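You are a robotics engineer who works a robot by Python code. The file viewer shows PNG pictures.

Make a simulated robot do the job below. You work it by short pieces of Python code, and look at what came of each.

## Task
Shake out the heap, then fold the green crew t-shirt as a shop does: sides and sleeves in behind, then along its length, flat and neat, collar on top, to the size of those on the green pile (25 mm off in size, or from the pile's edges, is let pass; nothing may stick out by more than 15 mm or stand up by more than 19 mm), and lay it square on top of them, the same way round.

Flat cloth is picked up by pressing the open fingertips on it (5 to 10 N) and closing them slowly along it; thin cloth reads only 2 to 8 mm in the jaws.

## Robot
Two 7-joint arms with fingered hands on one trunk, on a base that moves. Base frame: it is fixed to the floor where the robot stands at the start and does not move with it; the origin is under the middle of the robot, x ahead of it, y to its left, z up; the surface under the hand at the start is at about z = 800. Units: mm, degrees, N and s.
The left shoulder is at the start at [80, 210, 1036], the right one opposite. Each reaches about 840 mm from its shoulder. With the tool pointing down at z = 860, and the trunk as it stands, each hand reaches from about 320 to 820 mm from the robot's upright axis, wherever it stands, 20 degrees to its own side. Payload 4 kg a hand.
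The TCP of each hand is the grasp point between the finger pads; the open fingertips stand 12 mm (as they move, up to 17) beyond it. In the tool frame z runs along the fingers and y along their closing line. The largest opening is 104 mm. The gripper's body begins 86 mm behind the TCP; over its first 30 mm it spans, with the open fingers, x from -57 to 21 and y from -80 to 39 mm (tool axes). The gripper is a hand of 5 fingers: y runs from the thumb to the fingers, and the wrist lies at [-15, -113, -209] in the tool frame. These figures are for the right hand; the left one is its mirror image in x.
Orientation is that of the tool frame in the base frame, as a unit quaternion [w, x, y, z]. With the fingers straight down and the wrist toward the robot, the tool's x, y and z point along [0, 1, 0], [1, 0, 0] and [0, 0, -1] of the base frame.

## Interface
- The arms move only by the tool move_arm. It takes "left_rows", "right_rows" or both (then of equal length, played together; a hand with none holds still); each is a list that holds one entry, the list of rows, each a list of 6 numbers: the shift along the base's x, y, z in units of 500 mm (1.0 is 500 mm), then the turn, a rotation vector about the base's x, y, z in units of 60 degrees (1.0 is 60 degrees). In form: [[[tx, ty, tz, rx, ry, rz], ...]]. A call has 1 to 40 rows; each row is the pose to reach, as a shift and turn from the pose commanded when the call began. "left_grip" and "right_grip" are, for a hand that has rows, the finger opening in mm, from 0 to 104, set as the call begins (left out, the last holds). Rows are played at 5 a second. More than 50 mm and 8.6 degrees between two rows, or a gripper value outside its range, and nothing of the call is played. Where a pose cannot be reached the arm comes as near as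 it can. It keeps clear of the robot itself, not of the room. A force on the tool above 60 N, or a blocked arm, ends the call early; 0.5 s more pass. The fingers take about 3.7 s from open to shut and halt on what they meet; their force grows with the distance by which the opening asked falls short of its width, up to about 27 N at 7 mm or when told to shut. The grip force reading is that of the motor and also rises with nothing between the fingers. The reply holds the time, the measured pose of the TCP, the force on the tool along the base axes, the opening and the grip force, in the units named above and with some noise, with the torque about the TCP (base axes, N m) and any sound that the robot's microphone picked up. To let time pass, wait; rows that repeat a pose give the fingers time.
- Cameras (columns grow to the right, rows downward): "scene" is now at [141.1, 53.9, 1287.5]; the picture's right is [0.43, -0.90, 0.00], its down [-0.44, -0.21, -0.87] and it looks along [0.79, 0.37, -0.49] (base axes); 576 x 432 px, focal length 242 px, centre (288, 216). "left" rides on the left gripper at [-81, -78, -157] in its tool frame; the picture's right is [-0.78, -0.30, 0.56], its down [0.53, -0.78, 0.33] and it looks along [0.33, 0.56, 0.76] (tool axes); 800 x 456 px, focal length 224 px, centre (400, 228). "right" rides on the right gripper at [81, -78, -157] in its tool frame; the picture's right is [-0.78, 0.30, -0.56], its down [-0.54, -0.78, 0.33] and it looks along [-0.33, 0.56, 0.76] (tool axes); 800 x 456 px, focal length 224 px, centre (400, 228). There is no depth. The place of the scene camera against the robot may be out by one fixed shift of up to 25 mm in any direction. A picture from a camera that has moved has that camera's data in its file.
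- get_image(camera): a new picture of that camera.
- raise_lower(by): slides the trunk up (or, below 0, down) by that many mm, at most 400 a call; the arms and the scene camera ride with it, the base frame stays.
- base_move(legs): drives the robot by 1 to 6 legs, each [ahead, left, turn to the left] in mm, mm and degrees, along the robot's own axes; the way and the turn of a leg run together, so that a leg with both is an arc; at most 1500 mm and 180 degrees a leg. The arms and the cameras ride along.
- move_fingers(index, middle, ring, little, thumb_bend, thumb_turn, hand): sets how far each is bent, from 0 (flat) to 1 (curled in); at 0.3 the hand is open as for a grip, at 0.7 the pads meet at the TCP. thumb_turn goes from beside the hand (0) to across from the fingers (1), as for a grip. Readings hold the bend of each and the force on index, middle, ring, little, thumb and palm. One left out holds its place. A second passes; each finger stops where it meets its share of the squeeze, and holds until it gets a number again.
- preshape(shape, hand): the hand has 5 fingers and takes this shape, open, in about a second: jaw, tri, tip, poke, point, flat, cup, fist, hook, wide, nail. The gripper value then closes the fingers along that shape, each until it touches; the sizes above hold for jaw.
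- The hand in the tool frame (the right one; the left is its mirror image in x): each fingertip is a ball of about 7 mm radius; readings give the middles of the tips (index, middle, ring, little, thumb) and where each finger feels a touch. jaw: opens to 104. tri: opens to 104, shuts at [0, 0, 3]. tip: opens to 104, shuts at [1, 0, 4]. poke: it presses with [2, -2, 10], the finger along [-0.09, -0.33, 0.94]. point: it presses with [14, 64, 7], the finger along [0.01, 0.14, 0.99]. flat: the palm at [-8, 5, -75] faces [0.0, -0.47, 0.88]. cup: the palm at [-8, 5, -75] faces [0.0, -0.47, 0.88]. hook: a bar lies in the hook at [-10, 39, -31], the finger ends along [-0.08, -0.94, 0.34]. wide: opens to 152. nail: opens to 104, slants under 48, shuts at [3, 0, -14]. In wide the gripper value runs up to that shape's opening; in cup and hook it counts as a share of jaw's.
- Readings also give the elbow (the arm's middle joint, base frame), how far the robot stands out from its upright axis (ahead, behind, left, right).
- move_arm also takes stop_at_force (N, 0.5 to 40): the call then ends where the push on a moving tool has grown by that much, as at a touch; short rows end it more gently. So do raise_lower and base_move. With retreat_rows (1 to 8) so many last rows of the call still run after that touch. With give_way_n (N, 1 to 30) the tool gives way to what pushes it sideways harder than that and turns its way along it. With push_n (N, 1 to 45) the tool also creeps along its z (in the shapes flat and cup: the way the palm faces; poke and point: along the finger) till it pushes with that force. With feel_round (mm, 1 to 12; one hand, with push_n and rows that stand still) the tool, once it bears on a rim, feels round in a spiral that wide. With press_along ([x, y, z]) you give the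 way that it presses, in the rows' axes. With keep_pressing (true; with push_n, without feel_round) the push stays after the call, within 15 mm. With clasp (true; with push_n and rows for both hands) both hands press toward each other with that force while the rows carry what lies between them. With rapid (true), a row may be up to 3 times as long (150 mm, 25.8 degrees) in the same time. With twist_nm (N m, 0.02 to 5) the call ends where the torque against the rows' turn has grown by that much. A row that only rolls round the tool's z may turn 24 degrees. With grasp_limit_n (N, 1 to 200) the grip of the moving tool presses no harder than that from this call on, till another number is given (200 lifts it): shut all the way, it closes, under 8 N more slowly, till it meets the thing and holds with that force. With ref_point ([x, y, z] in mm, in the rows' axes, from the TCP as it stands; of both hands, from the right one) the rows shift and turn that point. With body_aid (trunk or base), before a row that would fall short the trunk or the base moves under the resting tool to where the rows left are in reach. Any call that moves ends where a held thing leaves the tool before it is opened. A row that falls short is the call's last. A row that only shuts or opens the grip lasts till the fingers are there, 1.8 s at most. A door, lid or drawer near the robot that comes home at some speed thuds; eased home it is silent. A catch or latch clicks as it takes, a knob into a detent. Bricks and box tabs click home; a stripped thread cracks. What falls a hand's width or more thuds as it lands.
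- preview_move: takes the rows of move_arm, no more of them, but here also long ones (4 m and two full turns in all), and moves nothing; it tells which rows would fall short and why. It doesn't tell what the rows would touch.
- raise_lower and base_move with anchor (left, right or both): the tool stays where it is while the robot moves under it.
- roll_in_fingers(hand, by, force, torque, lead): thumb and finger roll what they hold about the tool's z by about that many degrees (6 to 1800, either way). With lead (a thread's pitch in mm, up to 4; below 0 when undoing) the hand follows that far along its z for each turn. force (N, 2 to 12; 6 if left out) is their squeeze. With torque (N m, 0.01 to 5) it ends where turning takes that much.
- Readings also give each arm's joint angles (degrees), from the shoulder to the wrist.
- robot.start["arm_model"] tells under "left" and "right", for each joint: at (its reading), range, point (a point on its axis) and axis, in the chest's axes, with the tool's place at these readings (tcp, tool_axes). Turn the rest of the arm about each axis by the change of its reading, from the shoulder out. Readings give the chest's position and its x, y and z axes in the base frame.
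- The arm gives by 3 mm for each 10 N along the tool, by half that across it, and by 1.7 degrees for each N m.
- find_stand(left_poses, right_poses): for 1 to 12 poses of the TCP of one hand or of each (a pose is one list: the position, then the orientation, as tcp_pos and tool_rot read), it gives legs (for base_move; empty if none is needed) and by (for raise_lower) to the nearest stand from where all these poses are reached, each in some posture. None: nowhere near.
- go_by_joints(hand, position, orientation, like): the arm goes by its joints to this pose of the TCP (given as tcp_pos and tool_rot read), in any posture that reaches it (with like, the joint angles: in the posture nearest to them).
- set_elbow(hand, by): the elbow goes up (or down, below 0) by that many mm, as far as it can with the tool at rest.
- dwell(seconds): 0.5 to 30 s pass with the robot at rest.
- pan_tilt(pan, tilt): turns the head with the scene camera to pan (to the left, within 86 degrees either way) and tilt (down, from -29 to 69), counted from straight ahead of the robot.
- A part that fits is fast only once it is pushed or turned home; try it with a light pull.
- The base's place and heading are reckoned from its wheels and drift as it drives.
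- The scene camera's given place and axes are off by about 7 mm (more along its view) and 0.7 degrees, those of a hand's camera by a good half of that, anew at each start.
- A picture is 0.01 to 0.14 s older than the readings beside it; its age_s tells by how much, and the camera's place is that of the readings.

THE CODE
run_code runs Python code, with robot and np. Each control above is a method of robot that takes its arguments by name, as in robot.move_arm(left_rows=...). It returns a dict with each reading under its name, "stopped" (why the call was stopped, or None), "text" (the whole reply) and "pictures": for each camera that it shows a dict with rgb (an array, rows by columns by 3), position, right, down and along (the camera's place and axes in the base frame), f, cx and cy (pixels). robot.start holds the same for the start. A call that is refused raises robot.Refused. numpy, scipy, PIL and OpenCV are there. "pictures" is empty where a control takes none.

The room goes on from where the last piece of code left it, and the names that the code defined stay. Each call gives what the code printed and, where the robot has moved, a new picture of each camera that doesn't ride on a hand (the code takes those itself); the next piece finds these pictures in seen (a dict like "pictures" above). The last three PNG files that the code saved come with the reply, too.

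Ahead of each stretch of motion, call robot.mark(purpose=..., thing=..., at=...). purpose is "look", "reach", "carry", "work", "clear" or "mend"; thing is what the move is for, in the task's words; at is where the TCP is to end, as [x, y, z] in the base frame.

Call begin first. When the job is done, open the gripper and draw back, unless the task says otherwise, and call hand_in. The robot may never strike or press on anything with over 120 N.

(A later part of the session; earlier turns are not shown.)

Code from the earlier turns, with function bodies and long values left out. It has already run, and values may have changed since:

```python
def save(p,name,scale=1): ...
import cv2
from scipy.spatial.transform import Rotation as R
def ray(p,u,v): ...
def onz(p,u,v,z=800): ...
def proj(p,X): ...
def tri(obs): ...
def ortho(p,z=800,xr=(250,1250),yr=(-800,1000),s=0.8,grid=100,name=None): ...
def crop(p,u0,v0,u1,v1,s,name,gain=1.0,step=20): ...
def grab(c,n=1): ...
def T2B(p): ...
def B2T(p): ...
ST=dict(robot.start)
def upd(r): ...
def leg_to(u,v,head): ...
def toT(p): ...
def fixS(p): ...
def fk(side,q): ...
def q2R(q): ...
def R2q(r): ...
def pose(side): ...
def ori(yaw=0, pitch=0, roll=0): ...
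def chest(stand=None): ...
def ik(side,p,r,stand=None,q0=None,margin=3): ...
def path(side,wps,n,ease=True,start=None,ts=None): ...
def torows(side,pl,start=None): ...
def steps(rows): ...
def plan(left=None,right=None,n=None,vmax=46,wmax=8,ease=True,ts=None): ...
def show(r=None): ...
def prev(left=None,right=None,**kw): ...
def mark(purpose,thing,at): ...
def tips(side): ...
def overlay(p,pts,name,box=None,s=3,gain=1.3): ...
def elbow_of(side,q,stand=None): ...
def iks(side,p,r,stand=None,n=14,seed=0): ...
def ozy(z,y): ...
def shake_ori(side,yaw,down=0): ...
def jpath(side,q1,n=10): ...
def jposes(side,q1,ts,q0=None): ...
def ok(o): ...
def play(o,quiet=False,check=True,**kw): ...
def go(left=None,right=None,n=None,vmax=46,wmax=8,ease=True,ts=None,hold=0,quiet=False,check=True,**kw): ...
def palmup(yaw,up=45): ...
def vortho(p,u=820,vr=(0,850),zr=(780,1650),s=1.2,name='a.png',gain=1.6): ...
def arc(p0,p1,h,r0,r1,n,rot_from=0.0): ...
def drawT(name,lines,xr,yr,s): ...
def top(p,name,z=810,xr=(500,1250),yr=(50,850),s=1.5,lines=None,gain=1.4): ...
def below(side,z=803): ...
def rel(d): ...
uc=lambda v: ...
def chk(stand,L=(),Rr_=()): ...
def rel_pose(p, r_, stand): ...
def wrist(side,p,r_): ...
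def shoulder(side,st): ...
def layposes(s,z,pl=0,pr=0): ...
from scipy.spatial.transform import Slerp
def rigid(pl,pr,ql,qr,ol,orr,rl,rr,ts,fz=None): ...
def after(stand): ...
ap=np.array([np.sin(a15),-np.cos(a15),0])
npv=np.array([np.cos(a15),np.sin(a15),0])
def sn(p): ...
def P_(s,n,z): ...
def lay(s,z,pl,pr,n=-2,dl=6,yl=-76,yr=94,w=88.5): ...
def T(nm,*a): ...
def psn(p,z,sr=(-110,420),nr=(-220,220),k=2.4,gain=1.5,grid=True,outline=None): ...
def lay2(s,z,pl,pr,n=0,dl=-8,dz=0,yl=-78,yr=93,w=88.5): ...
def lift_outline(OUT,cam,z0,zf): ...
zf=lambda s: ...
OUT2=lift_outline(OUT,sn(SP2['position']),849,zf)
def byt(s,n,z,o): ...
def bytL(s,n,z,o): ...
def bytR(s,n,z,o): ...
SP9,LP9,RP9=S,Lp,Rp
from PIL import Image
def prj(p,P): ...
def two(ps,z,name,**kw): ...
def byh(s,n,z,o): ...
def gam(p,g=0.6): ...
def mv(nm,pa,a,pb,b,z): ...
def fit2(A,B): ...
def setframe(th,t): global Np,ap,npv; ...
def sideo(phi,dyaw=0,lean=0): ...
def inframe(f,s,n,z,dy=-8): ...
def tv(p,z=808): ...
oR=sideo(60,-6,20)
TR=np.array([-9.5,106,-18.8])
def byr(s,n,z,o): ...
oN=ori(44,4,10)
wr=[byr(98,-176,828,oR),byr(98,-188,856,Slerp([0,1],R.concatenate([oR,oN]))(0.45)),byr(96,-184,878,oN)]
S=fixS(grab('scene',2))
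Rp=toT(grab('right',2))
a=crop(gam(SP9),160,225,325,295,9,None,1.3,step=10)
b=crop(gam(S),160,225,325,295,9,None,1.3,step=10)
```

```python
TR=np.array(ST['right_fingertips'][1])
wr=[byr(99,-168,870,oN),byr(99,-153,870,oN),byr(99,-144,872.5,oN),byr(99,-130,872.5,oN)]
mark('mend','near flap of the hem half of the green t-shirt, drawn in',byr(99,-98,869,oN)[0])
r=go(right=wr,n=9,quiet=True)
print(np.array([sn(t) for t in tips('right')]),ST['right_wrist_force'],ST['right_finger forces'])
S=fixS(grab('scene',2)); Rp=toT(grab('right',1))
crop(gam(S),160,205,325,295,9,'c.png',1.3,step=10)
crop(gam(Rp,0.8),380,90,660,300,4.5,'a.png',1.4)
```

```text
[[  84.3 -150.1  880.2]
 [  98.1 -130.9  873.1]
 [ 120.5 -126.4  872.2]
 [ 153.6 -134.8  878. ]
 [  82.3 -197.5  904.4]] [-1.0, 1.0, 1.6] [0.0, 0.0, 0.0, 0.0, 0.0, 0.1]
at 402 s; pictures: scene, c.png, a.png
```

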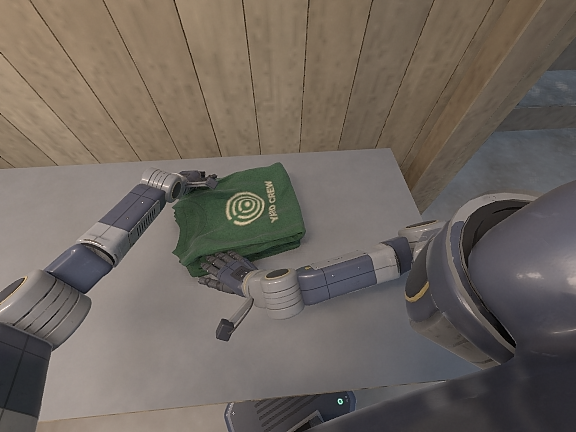

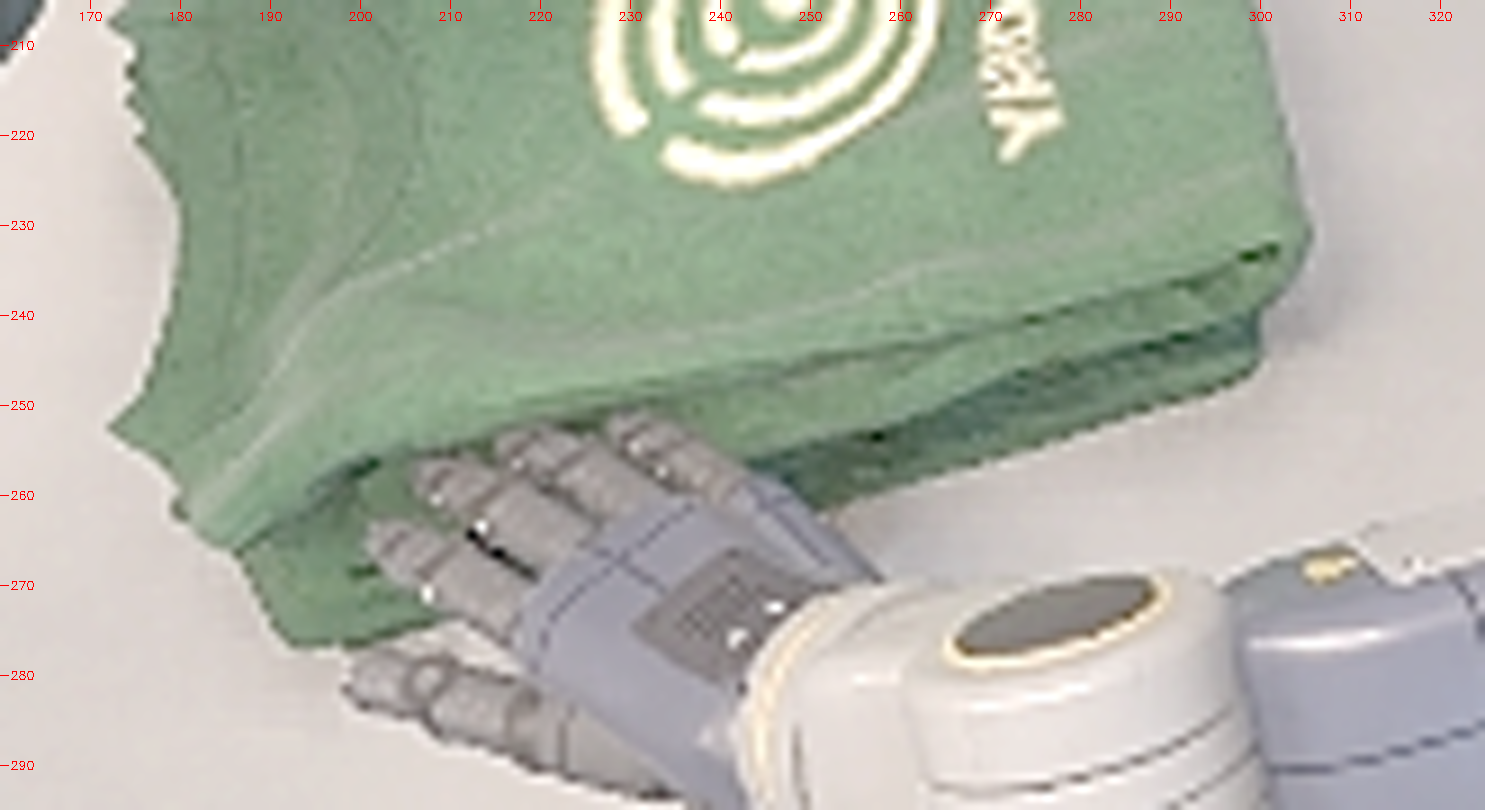

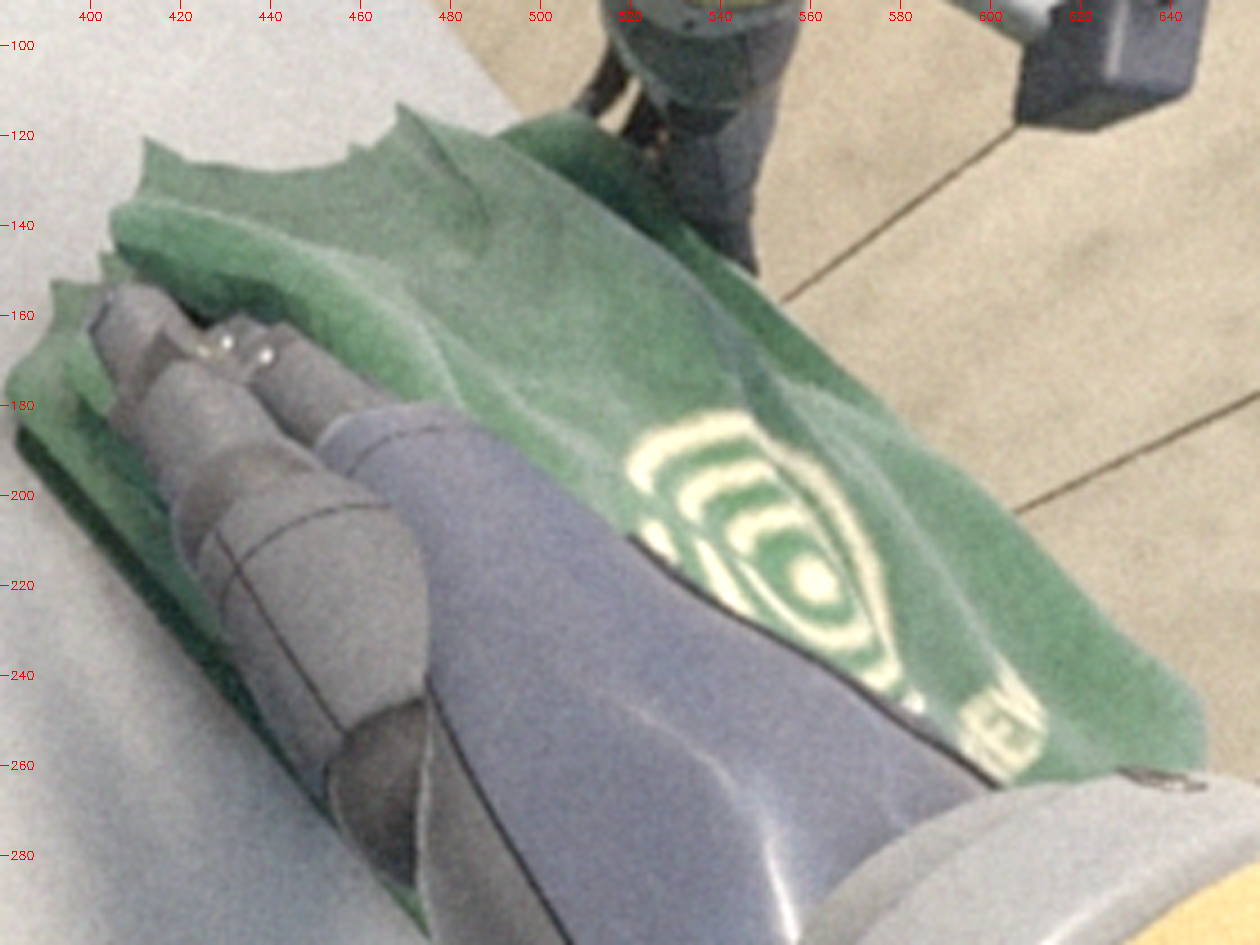

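```python
p0,r0=pose('right')
rows=[(p0,r0)]*3+[(p0+(npv*32+ap*-3)*k/8,r0) for k in range(1,9)]
r=play({'right_rows':[torows('right',rows)]},push_n=7,press_along=[0,0,-1])
print(np.array([sn(t) for t in tips('right')]))
S=fixS(grab('scene',2)); Rp=toT(grab('right',1))
crop(gam(S),160,205,325,295,9,'c.png',1.3,step=10)
crop(gam(Rp,0.8),340,90,660,320,4,'a.png',1.4)
```

```text
t 404.5 stopped None
left [1114.5 -109.7  831.8] z [0.03, 0.0, -1.0] y [1.0, 0.03, 0.03] F [ 2.3  1.6 -0.8] open 40.0 grip 0.0 ff [1.3, 0.1, 0.0, 0.1, 0.1, 0.0] q [1.0, 60.0, -76.0, 38.0, 46.0, -38.0, 22.0]
right [ 828.2 -226.7  839. ] z [-0.06, 0.18, -0.98] y [0.72, 0.69, 0.08] F [-4.  -0.8  6.5] open 0.0 grip 0.1 ff [0.0, 0.0, 0.0, 0.0, 0.1, 0.0] q [57.0, 38.0, -125.0, 111.0, -3.0, -58.0, 69.0]
chest [ 505.8 -376.6 1260.5]
["right joints allow a turn about the tool's z of: [150.0, -340.0]"]
[[  80.5 -118.8  873. ]
 [  94.2  -99.4  866.2]
 [ 116.6  -94.8  865.2]
 [ 149.1 -104.8  871.3]
 [  78.8 -166.5  896.5]]
at 405 s; pictures: scene, c.png, a.png
```

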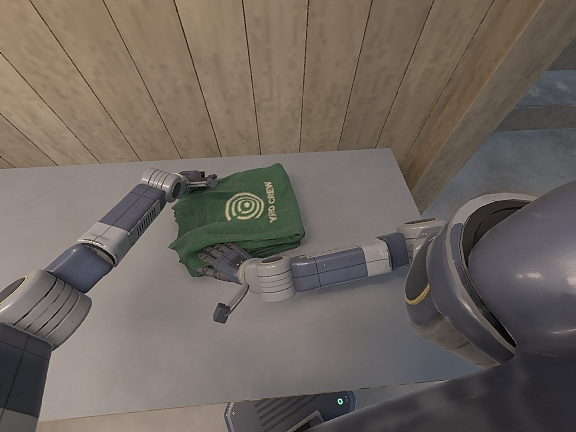

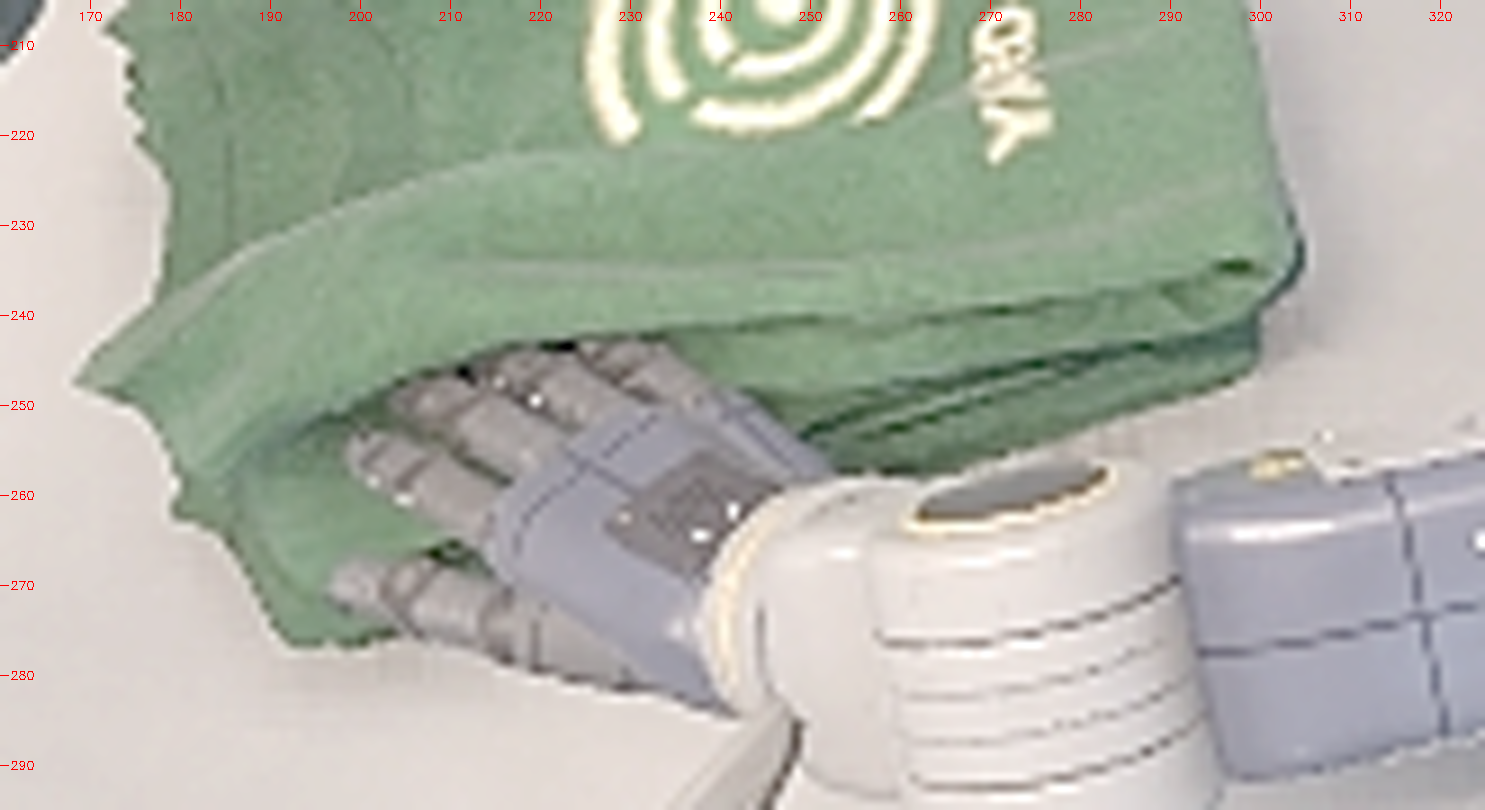

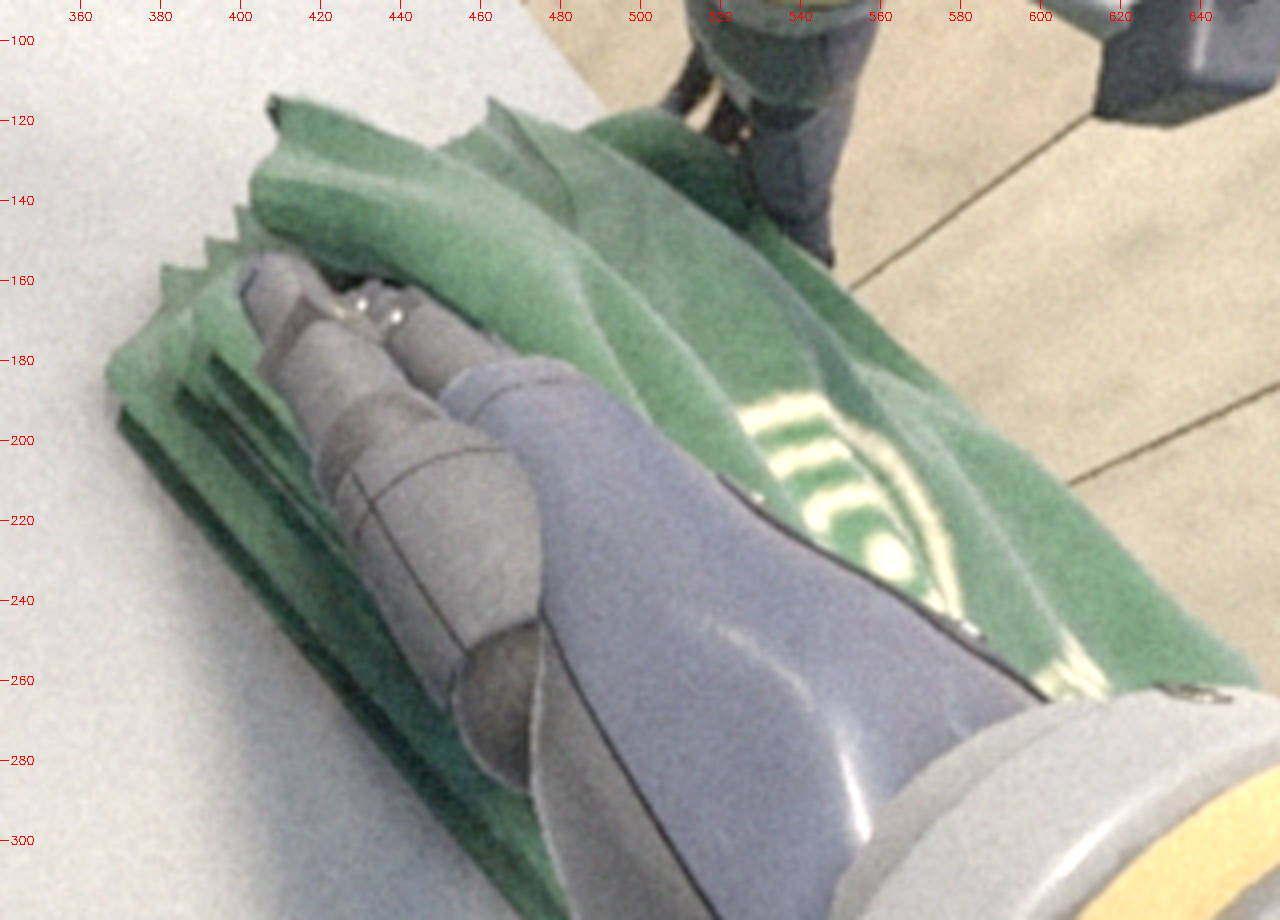

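```python
wr=[byr(95,-102,880,oN),byr(96,-145,886,oN),byr(100,-200,895,oN)]
mark('clear','near edge of the green t-shirt',wr[-1][0])
r=go(right=wr,n=10)
S=fixS(grab('scene',3)); Rp=toT(grab('right',2)); SPN=S; RPN=Rp
crop(gam(S),160,195,325,295,9,'c.png',1.3,step=10)
crop(gam(Rp,0.8),380,90,660,300,4.5,'a.png',1.4)
Image.fromarray(psn(S,866,outline=OUT2)).save('b.png')
```

```text
t 407.1 stopped None
left [1114.9 -109.3  831.6] z [0.03, 0.0, -1.0] y [1.0, 0.03, 0.03] F [ 1.5 -0.4 -1.4] open 40.0 grip 0.1 ff [0.4, 0.1, 0.0, 0.0, 0.1, 0.0] q [1.0, 61.0, -78.0, 38.0, 47.0, -37.0, 23.0]
right [ 730.9 -257.6  867.8] z [-0.08, 0.17, -0.98] y [0.73, 0.69, 0.06] F [1.2 1.4 1. ] open 0.0 grip 0.1 ff [0.0, 0.0, 0.0, 0.0, 0.0, 0.0] q [57.0, 36.0, -142.0, 124.0, -17.0, -75.0, 82.0]
chest [ 506.5 -376.2 1260.3]
["right joints allow a turn about the tool's z of: [90.0, -350.0]"]
at 407 s; pictures: scene, c.png, a.png, b.png
```

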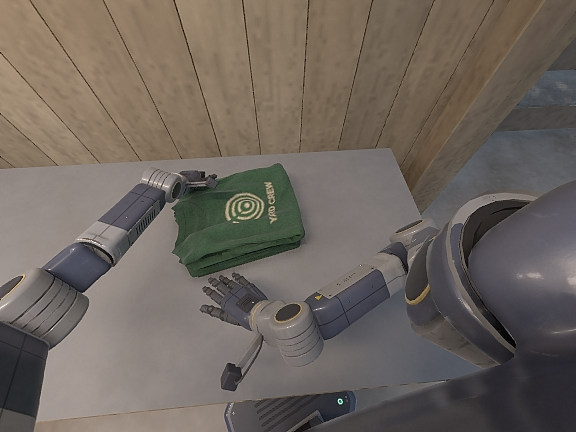

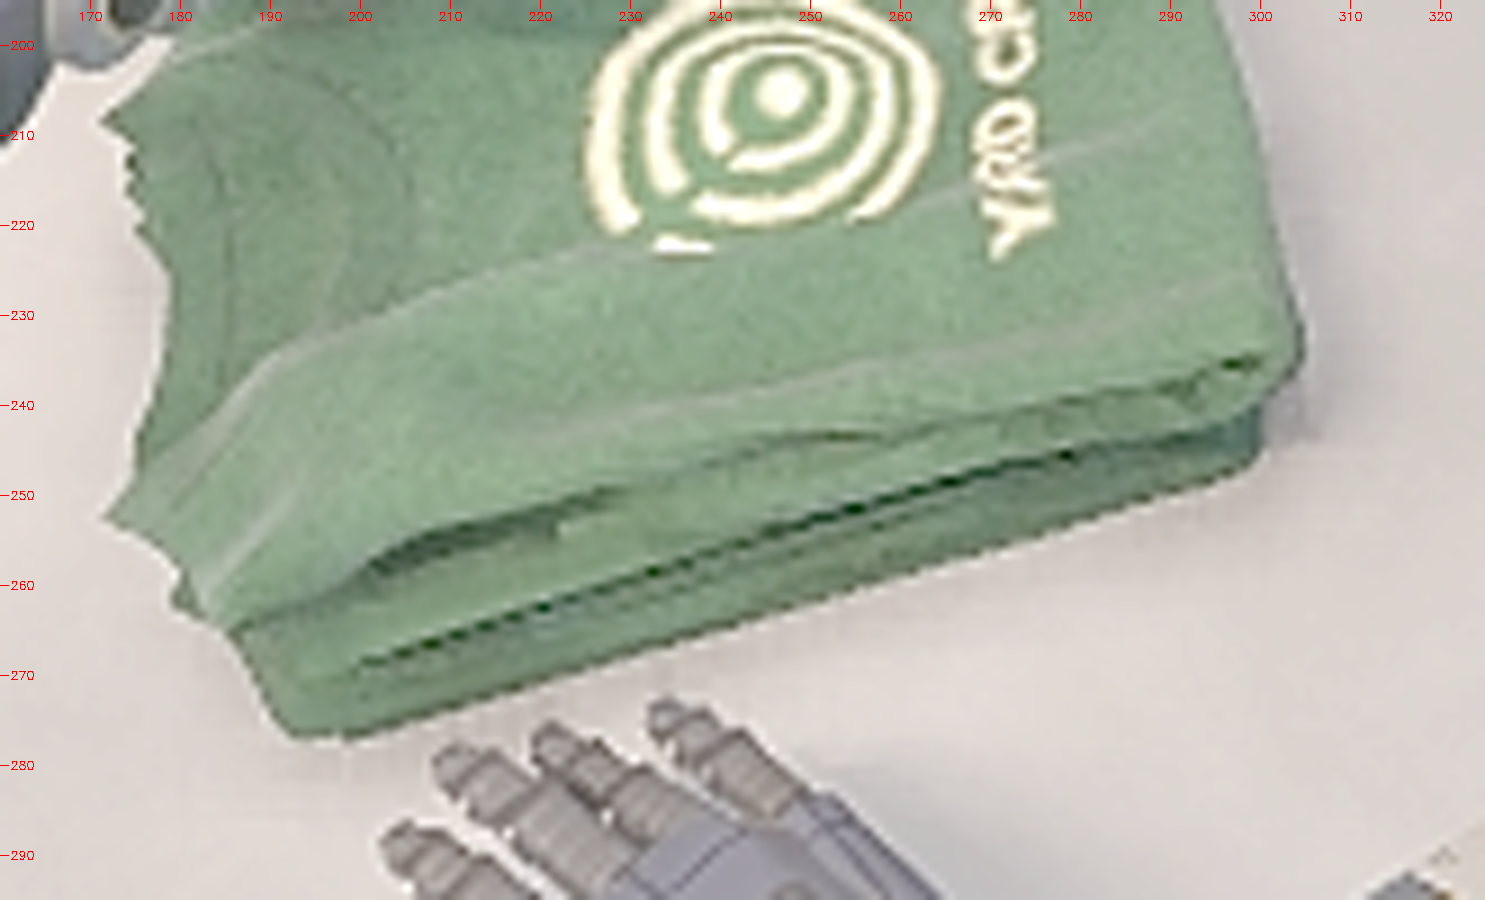

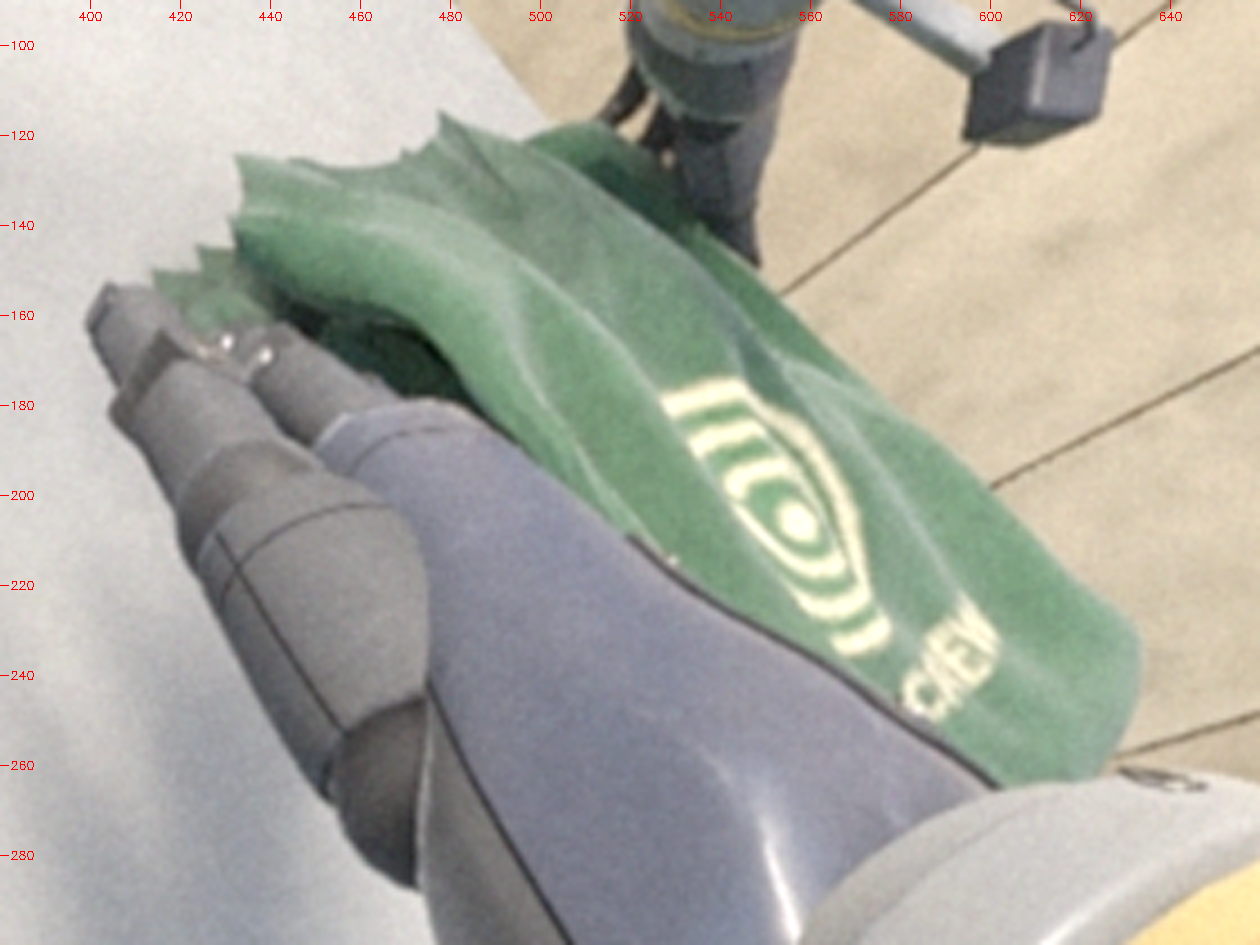

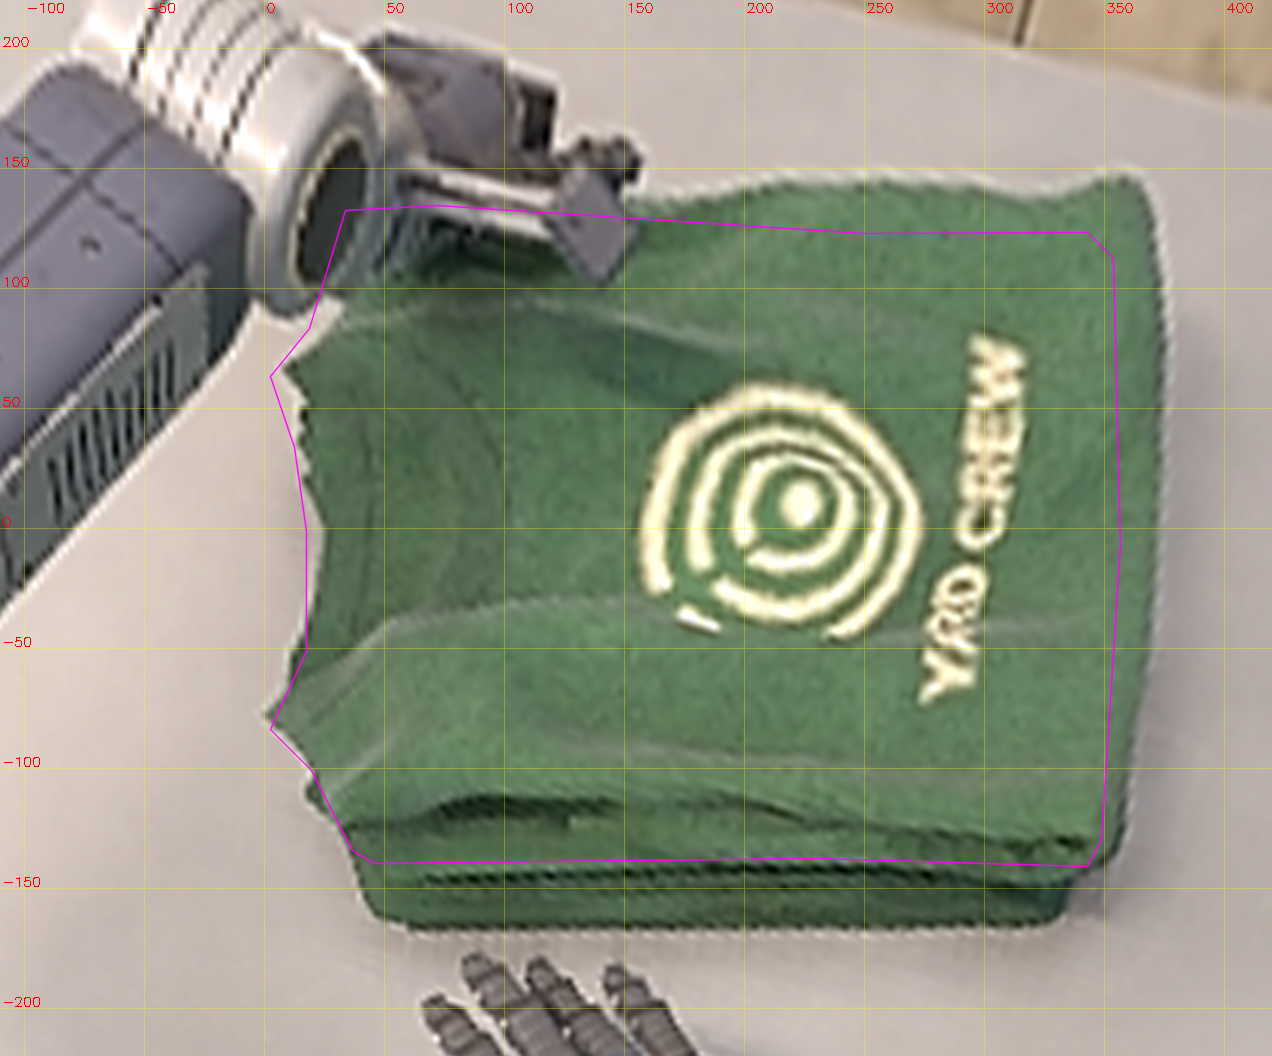

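```python
p0,r0=pose('left')
oP=ori(-30,22)
wl=[(p0+npv*20+[0,0,3],r0),(p0+npv*22+[0,0,70],r0),(P_(0,70,935),ori(-10,10)),(P_(-120,-90,915),oP)]
o=plan(left=wl); print(len(o['left_rows'][0]),ok(o))
mark('clear','green pile',wl[-1][0])
r=play(o)
r=upd(robot.preshape(shape='flat',hand='left'))
Lp=toT(grab('left',3)); LPO=Lp; S=fixS(grab('scene',2)); Rp=toT(grab('right',2))
print(sn(Lp['position']))
Image.fromarray(Lp['rgb']).resize((1600,912),Image.LANCZOS).save('a.png')
Image.fromarray(psn(S,874,outline=OUT2)).save('b.png')
```

```text
13 (True, 'every row is in reach')
t 410.7 stopped None
left [866.6  44.5 915.4] z [0.33, -0.19, -0.93] y [0.8, -0.47, 0.38] F [ 1.1  1.9 -0.8] open 40.0 grip 0.2 ff [0.1, 0.0, 0.0, 0.0, 0.1, 0.1] q [74.0, 45.0, -80.0, 82.0, 96.0, -59.0, -67.0]
right [ 730.4 -257.   867.7] z [-0.08, 0.17, -0.98] y [0.73, 0.69, 0.06] F [-0.1  0.8  0.7] open 0.0 grip 0.1 ff [0.0, 0.0, 0.1, 0.0, 0.0, 0.1] q [57.0, 36.0, -142.0, 124.0, -16.0, -75.0, 82.0]
chest [ 504.9 -375.6 1260.9]
["left joints allow a turn about the tool's z of: [130.0, -200.0]"]
[-155.7 -239.9 1030.6]
at 412 s; pictures: scene, a.png, b.png
```

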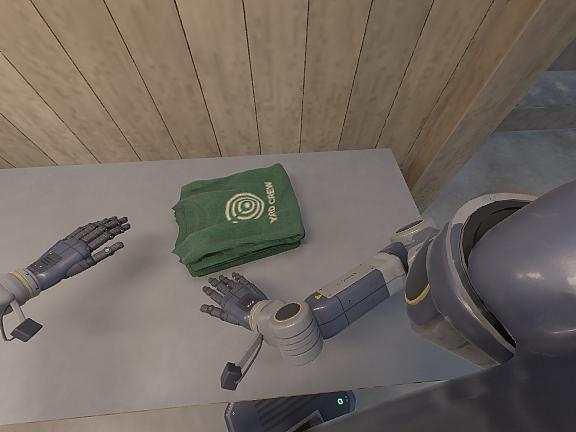

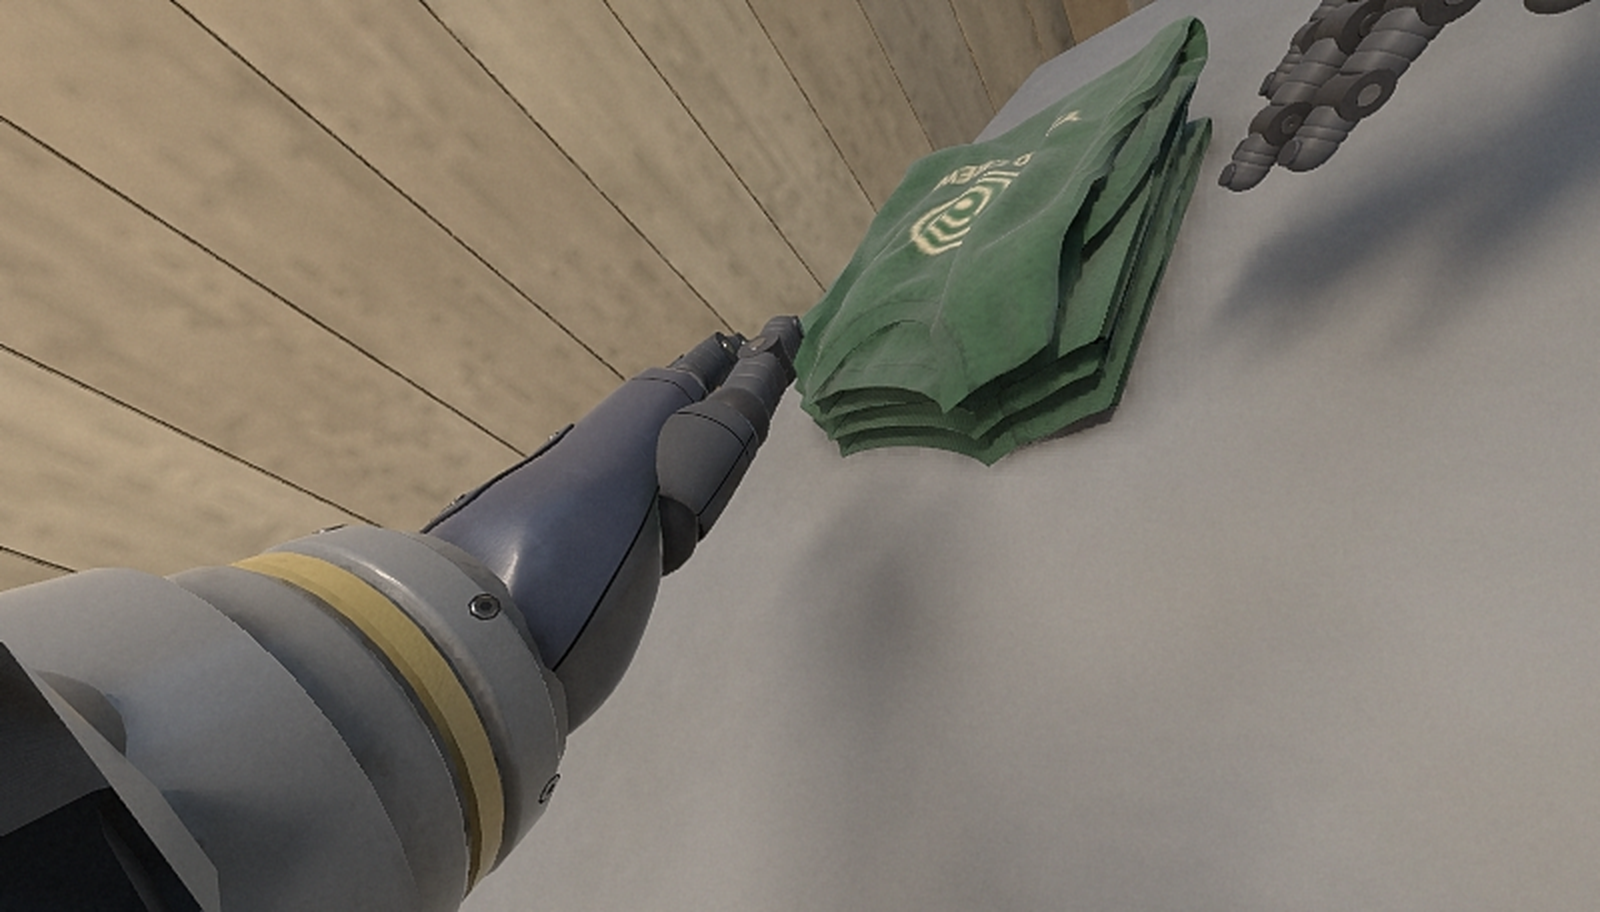

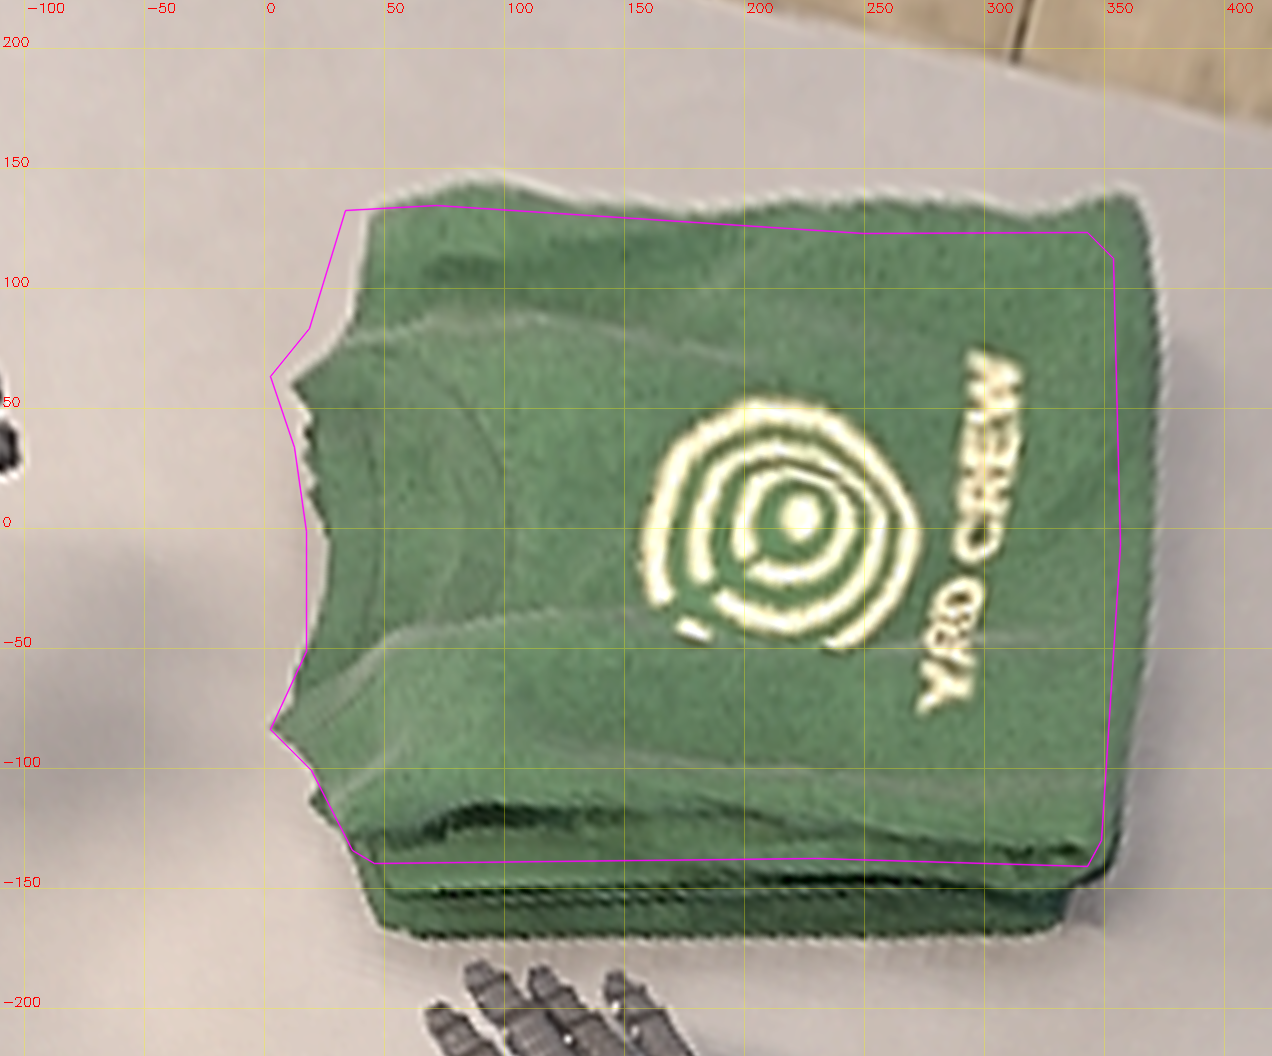

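```python
def vcam(p,tgt,f=2200,size=(1500,800),g=0.75,gain=1.35,marks=()):
    a=np.array(tgt)-p['position'];a/=np.linalg.norm(a);r_=np.cross(a,[0,0,1]);r_/=np.linalg.norm(r_);d=np.cross(a,r_)
    U,V=np.meshgrid(np.arange(size[0])-size[0]/2,np.arange(size[1])-size[1]/2)
    D=a+U[...,None]/f*r_+V[...,None]/f*d;w=D@p['along']
    u=p['cx']+p['f']*(D@p['right'])/w;v=p['cy']+p['f']*(D@p['down'])/w
    src=np.clip(255*(p['rgb']/255.)**g*gain,0,255).astype(np.uint8)
    im=cv2.remap(src,(u-.5).astype(np.float32),(v-.5).astype(np.float32),cv2.INTER_CUBIC)
    q=dict(position=p['position'],right=r_,down=d,along=a,f=f,cx=size[0]/2,cy=size[1]/2,rgb=im)
    for pl_,col in marks:
        cv2.polylines(im,[np.array([prj(q,x) for x in pl_]).round().astype(np.int32)],False,col,1,cv2.LINE_AA)
    return q
def rim(z): return [P_(s,n,z) for s,n in OUT2+OUT2[:1]]
Lp=toT(grab('left',6)); LPO=Lp
VL=vcam(Lp,P_(120,-60,865),f=1700,size=(1600,800))
Image.fromarray(VL['rgb']).save('a.png')
VS=vcam(fixS(grab('scene',6)),P_(180,-60,865),f=2600,size=(1600,1000))
Image.fromarray(VS['rgb']).save('b.png')
```

```text
at 412 s; pictures: a.png, b.png
```

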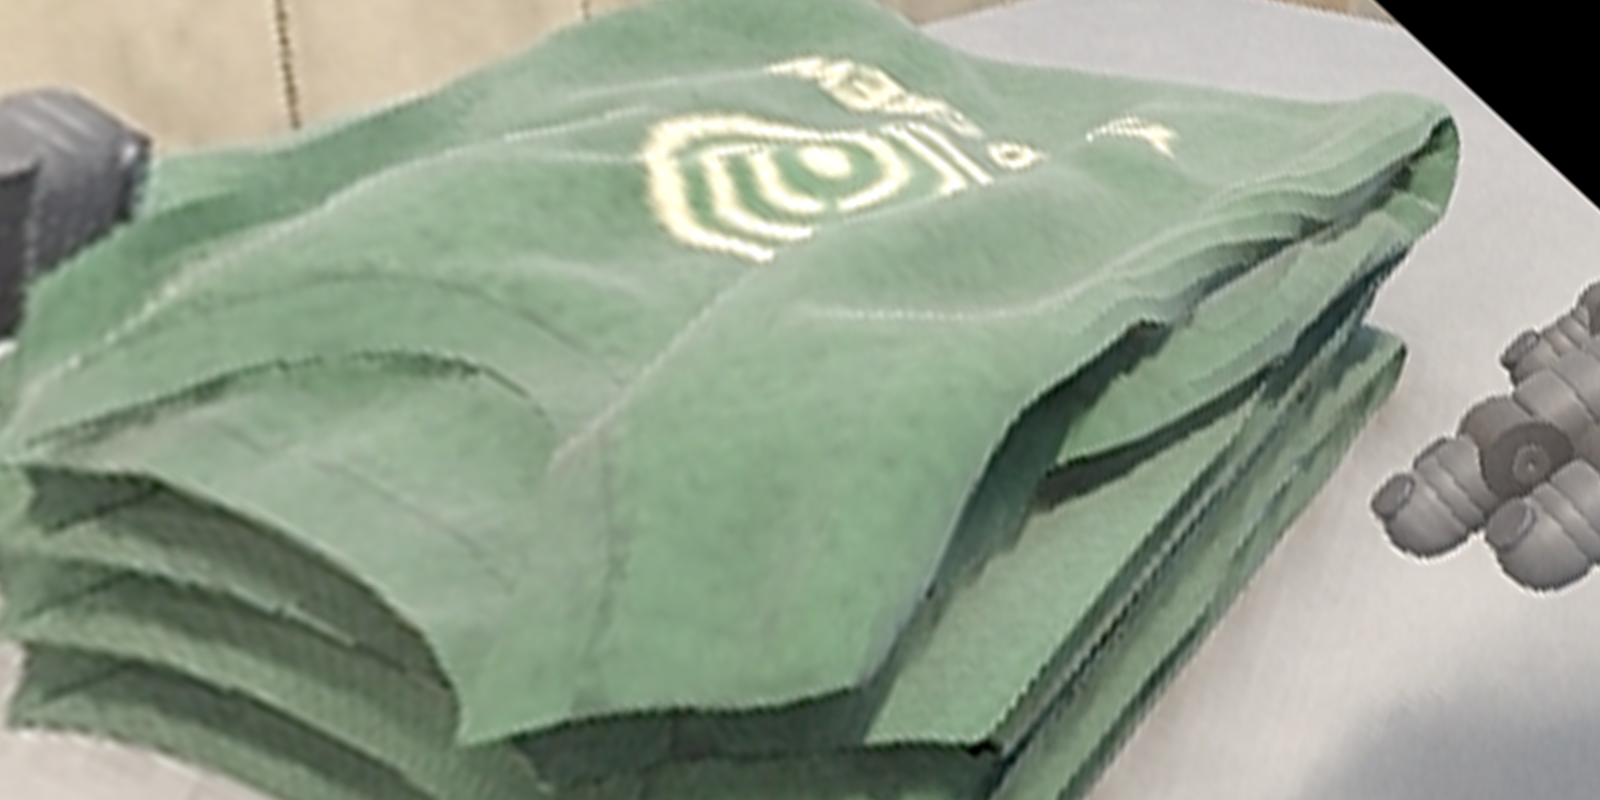

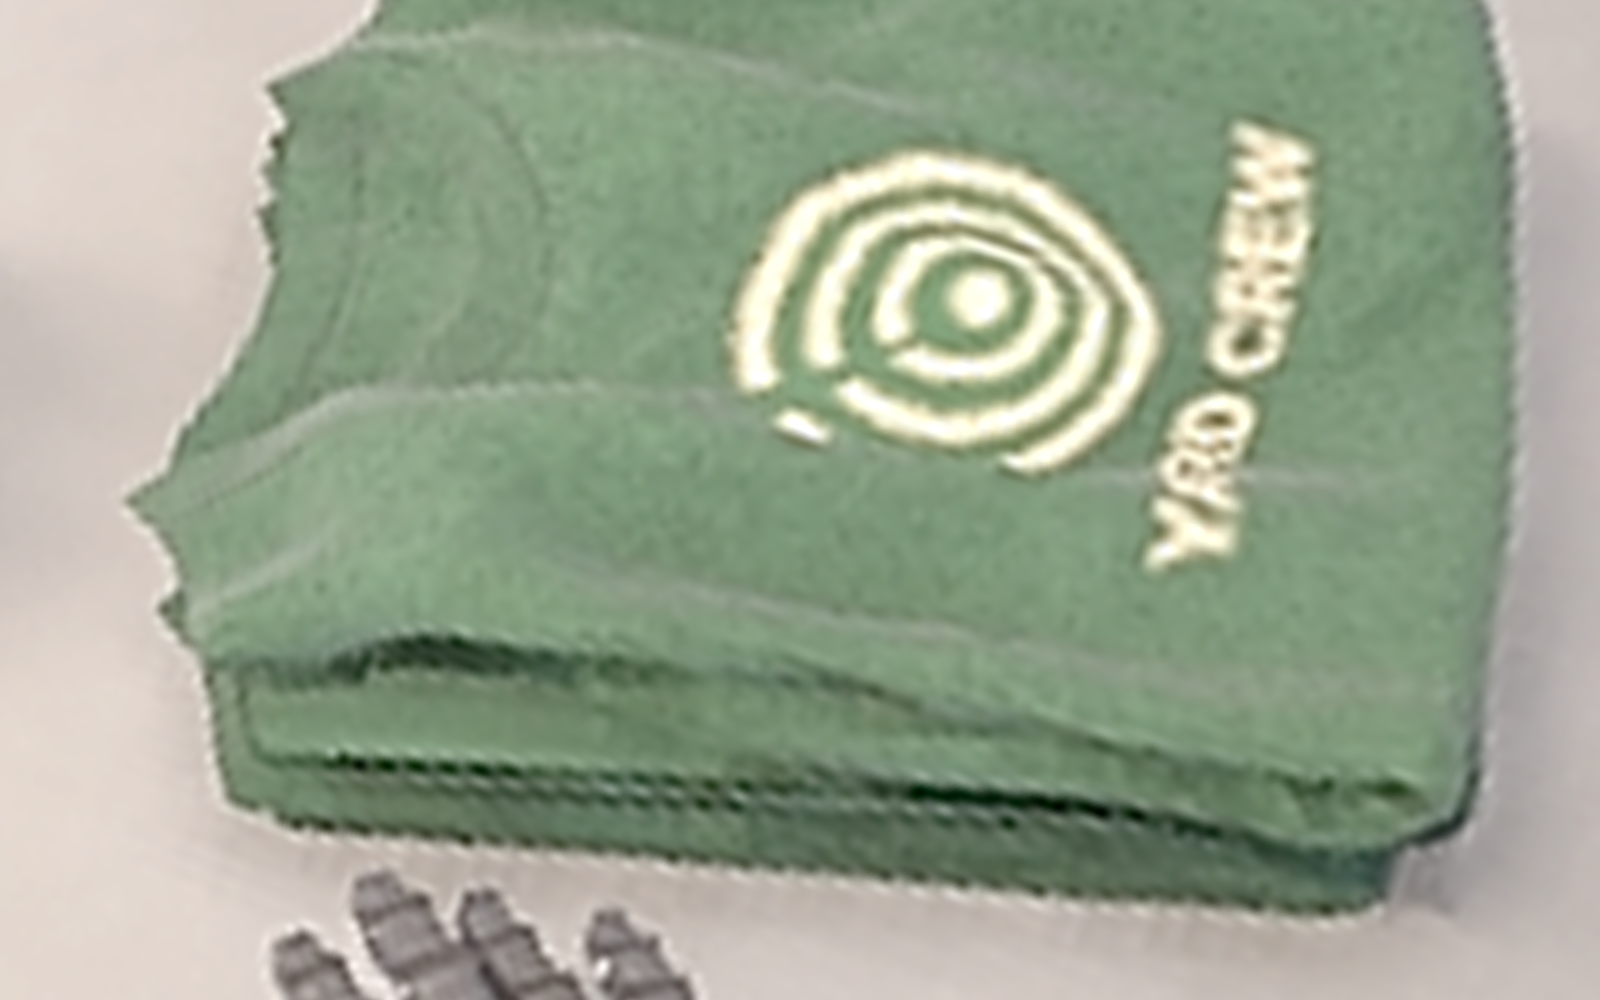

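```python
Rp=toT(grab('right',8)); RPO=Rp
VR=vcam(Rp,P_(110,-115,875),f=2200,size=(1500,700),g=0.5,gain=1.3)
Image.fromarray(VR['rgb']).save('a.png')
V2=vcam(toT(grab('left',10)),P_(100,-115,875),f=3200,size=(1400,900),g=0.45,gain=1.35)
Image.fromarray(V2['rgb']).save('b.png')
T('neck c',(VL,462,745),(VS,128,500))
T('shoulder',(VL,858,685),(VS,235,662))
T('edge hi',(VL,1012,415),(VS,420,640))
T('pile corner',(VL,1000,745),(VS,255,760))
T('logo',(VL,826,163),(VS,978,297))
T('Y',(VL,1172,152),(VS,1150,568))
T('loop',(VL,1430,135),(VS,1400,795))
for z in (862,868,874): print(z,sn(onz(VL,1060,468,z)),sn(onz(VL,1170,425,z)),sn(onz(VL,1270,345,z)),'|',sn(onz(VS,610,695,z)))
```

```text
neck c [ -1.9 -74.3 858.5] [0.3 0.3]
shoulder [  39.2 -123.4  864.9] [0.5 0.5]
edge hi [  91.2 -124.6  891.5] [0.7 0.7]
pile corner [  47.6 -146.   856.5] [0. 0.]
logo [223.3   0.1 879. ] [1.1 1.1]
Y [272.3 -81.7 882.7] [0.1 0.1]
loop [ 335.7 -136.   879.1] [1.6 1.6]
862 [ 128.1 -118.2  862. ] [ 158.4 -129.7  862. ] [ 209.8 -133.8  862. ] | [ 136.8 -121.4  862. ]
868 [ 118.  -122.5  868. ] [ 147.2 -133.6  868. ] [ 196.8 -137.6  868. ] | [ 137.5 -124.4  868. ]
874 [ 107.9 -126.8  874. ] [ 136.  -137.5  874. ] [ 183.8 -141.3  874. ] | [ 138.3 -127.3  874. ]
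at 412 s; pictures: a.png, b.png
```

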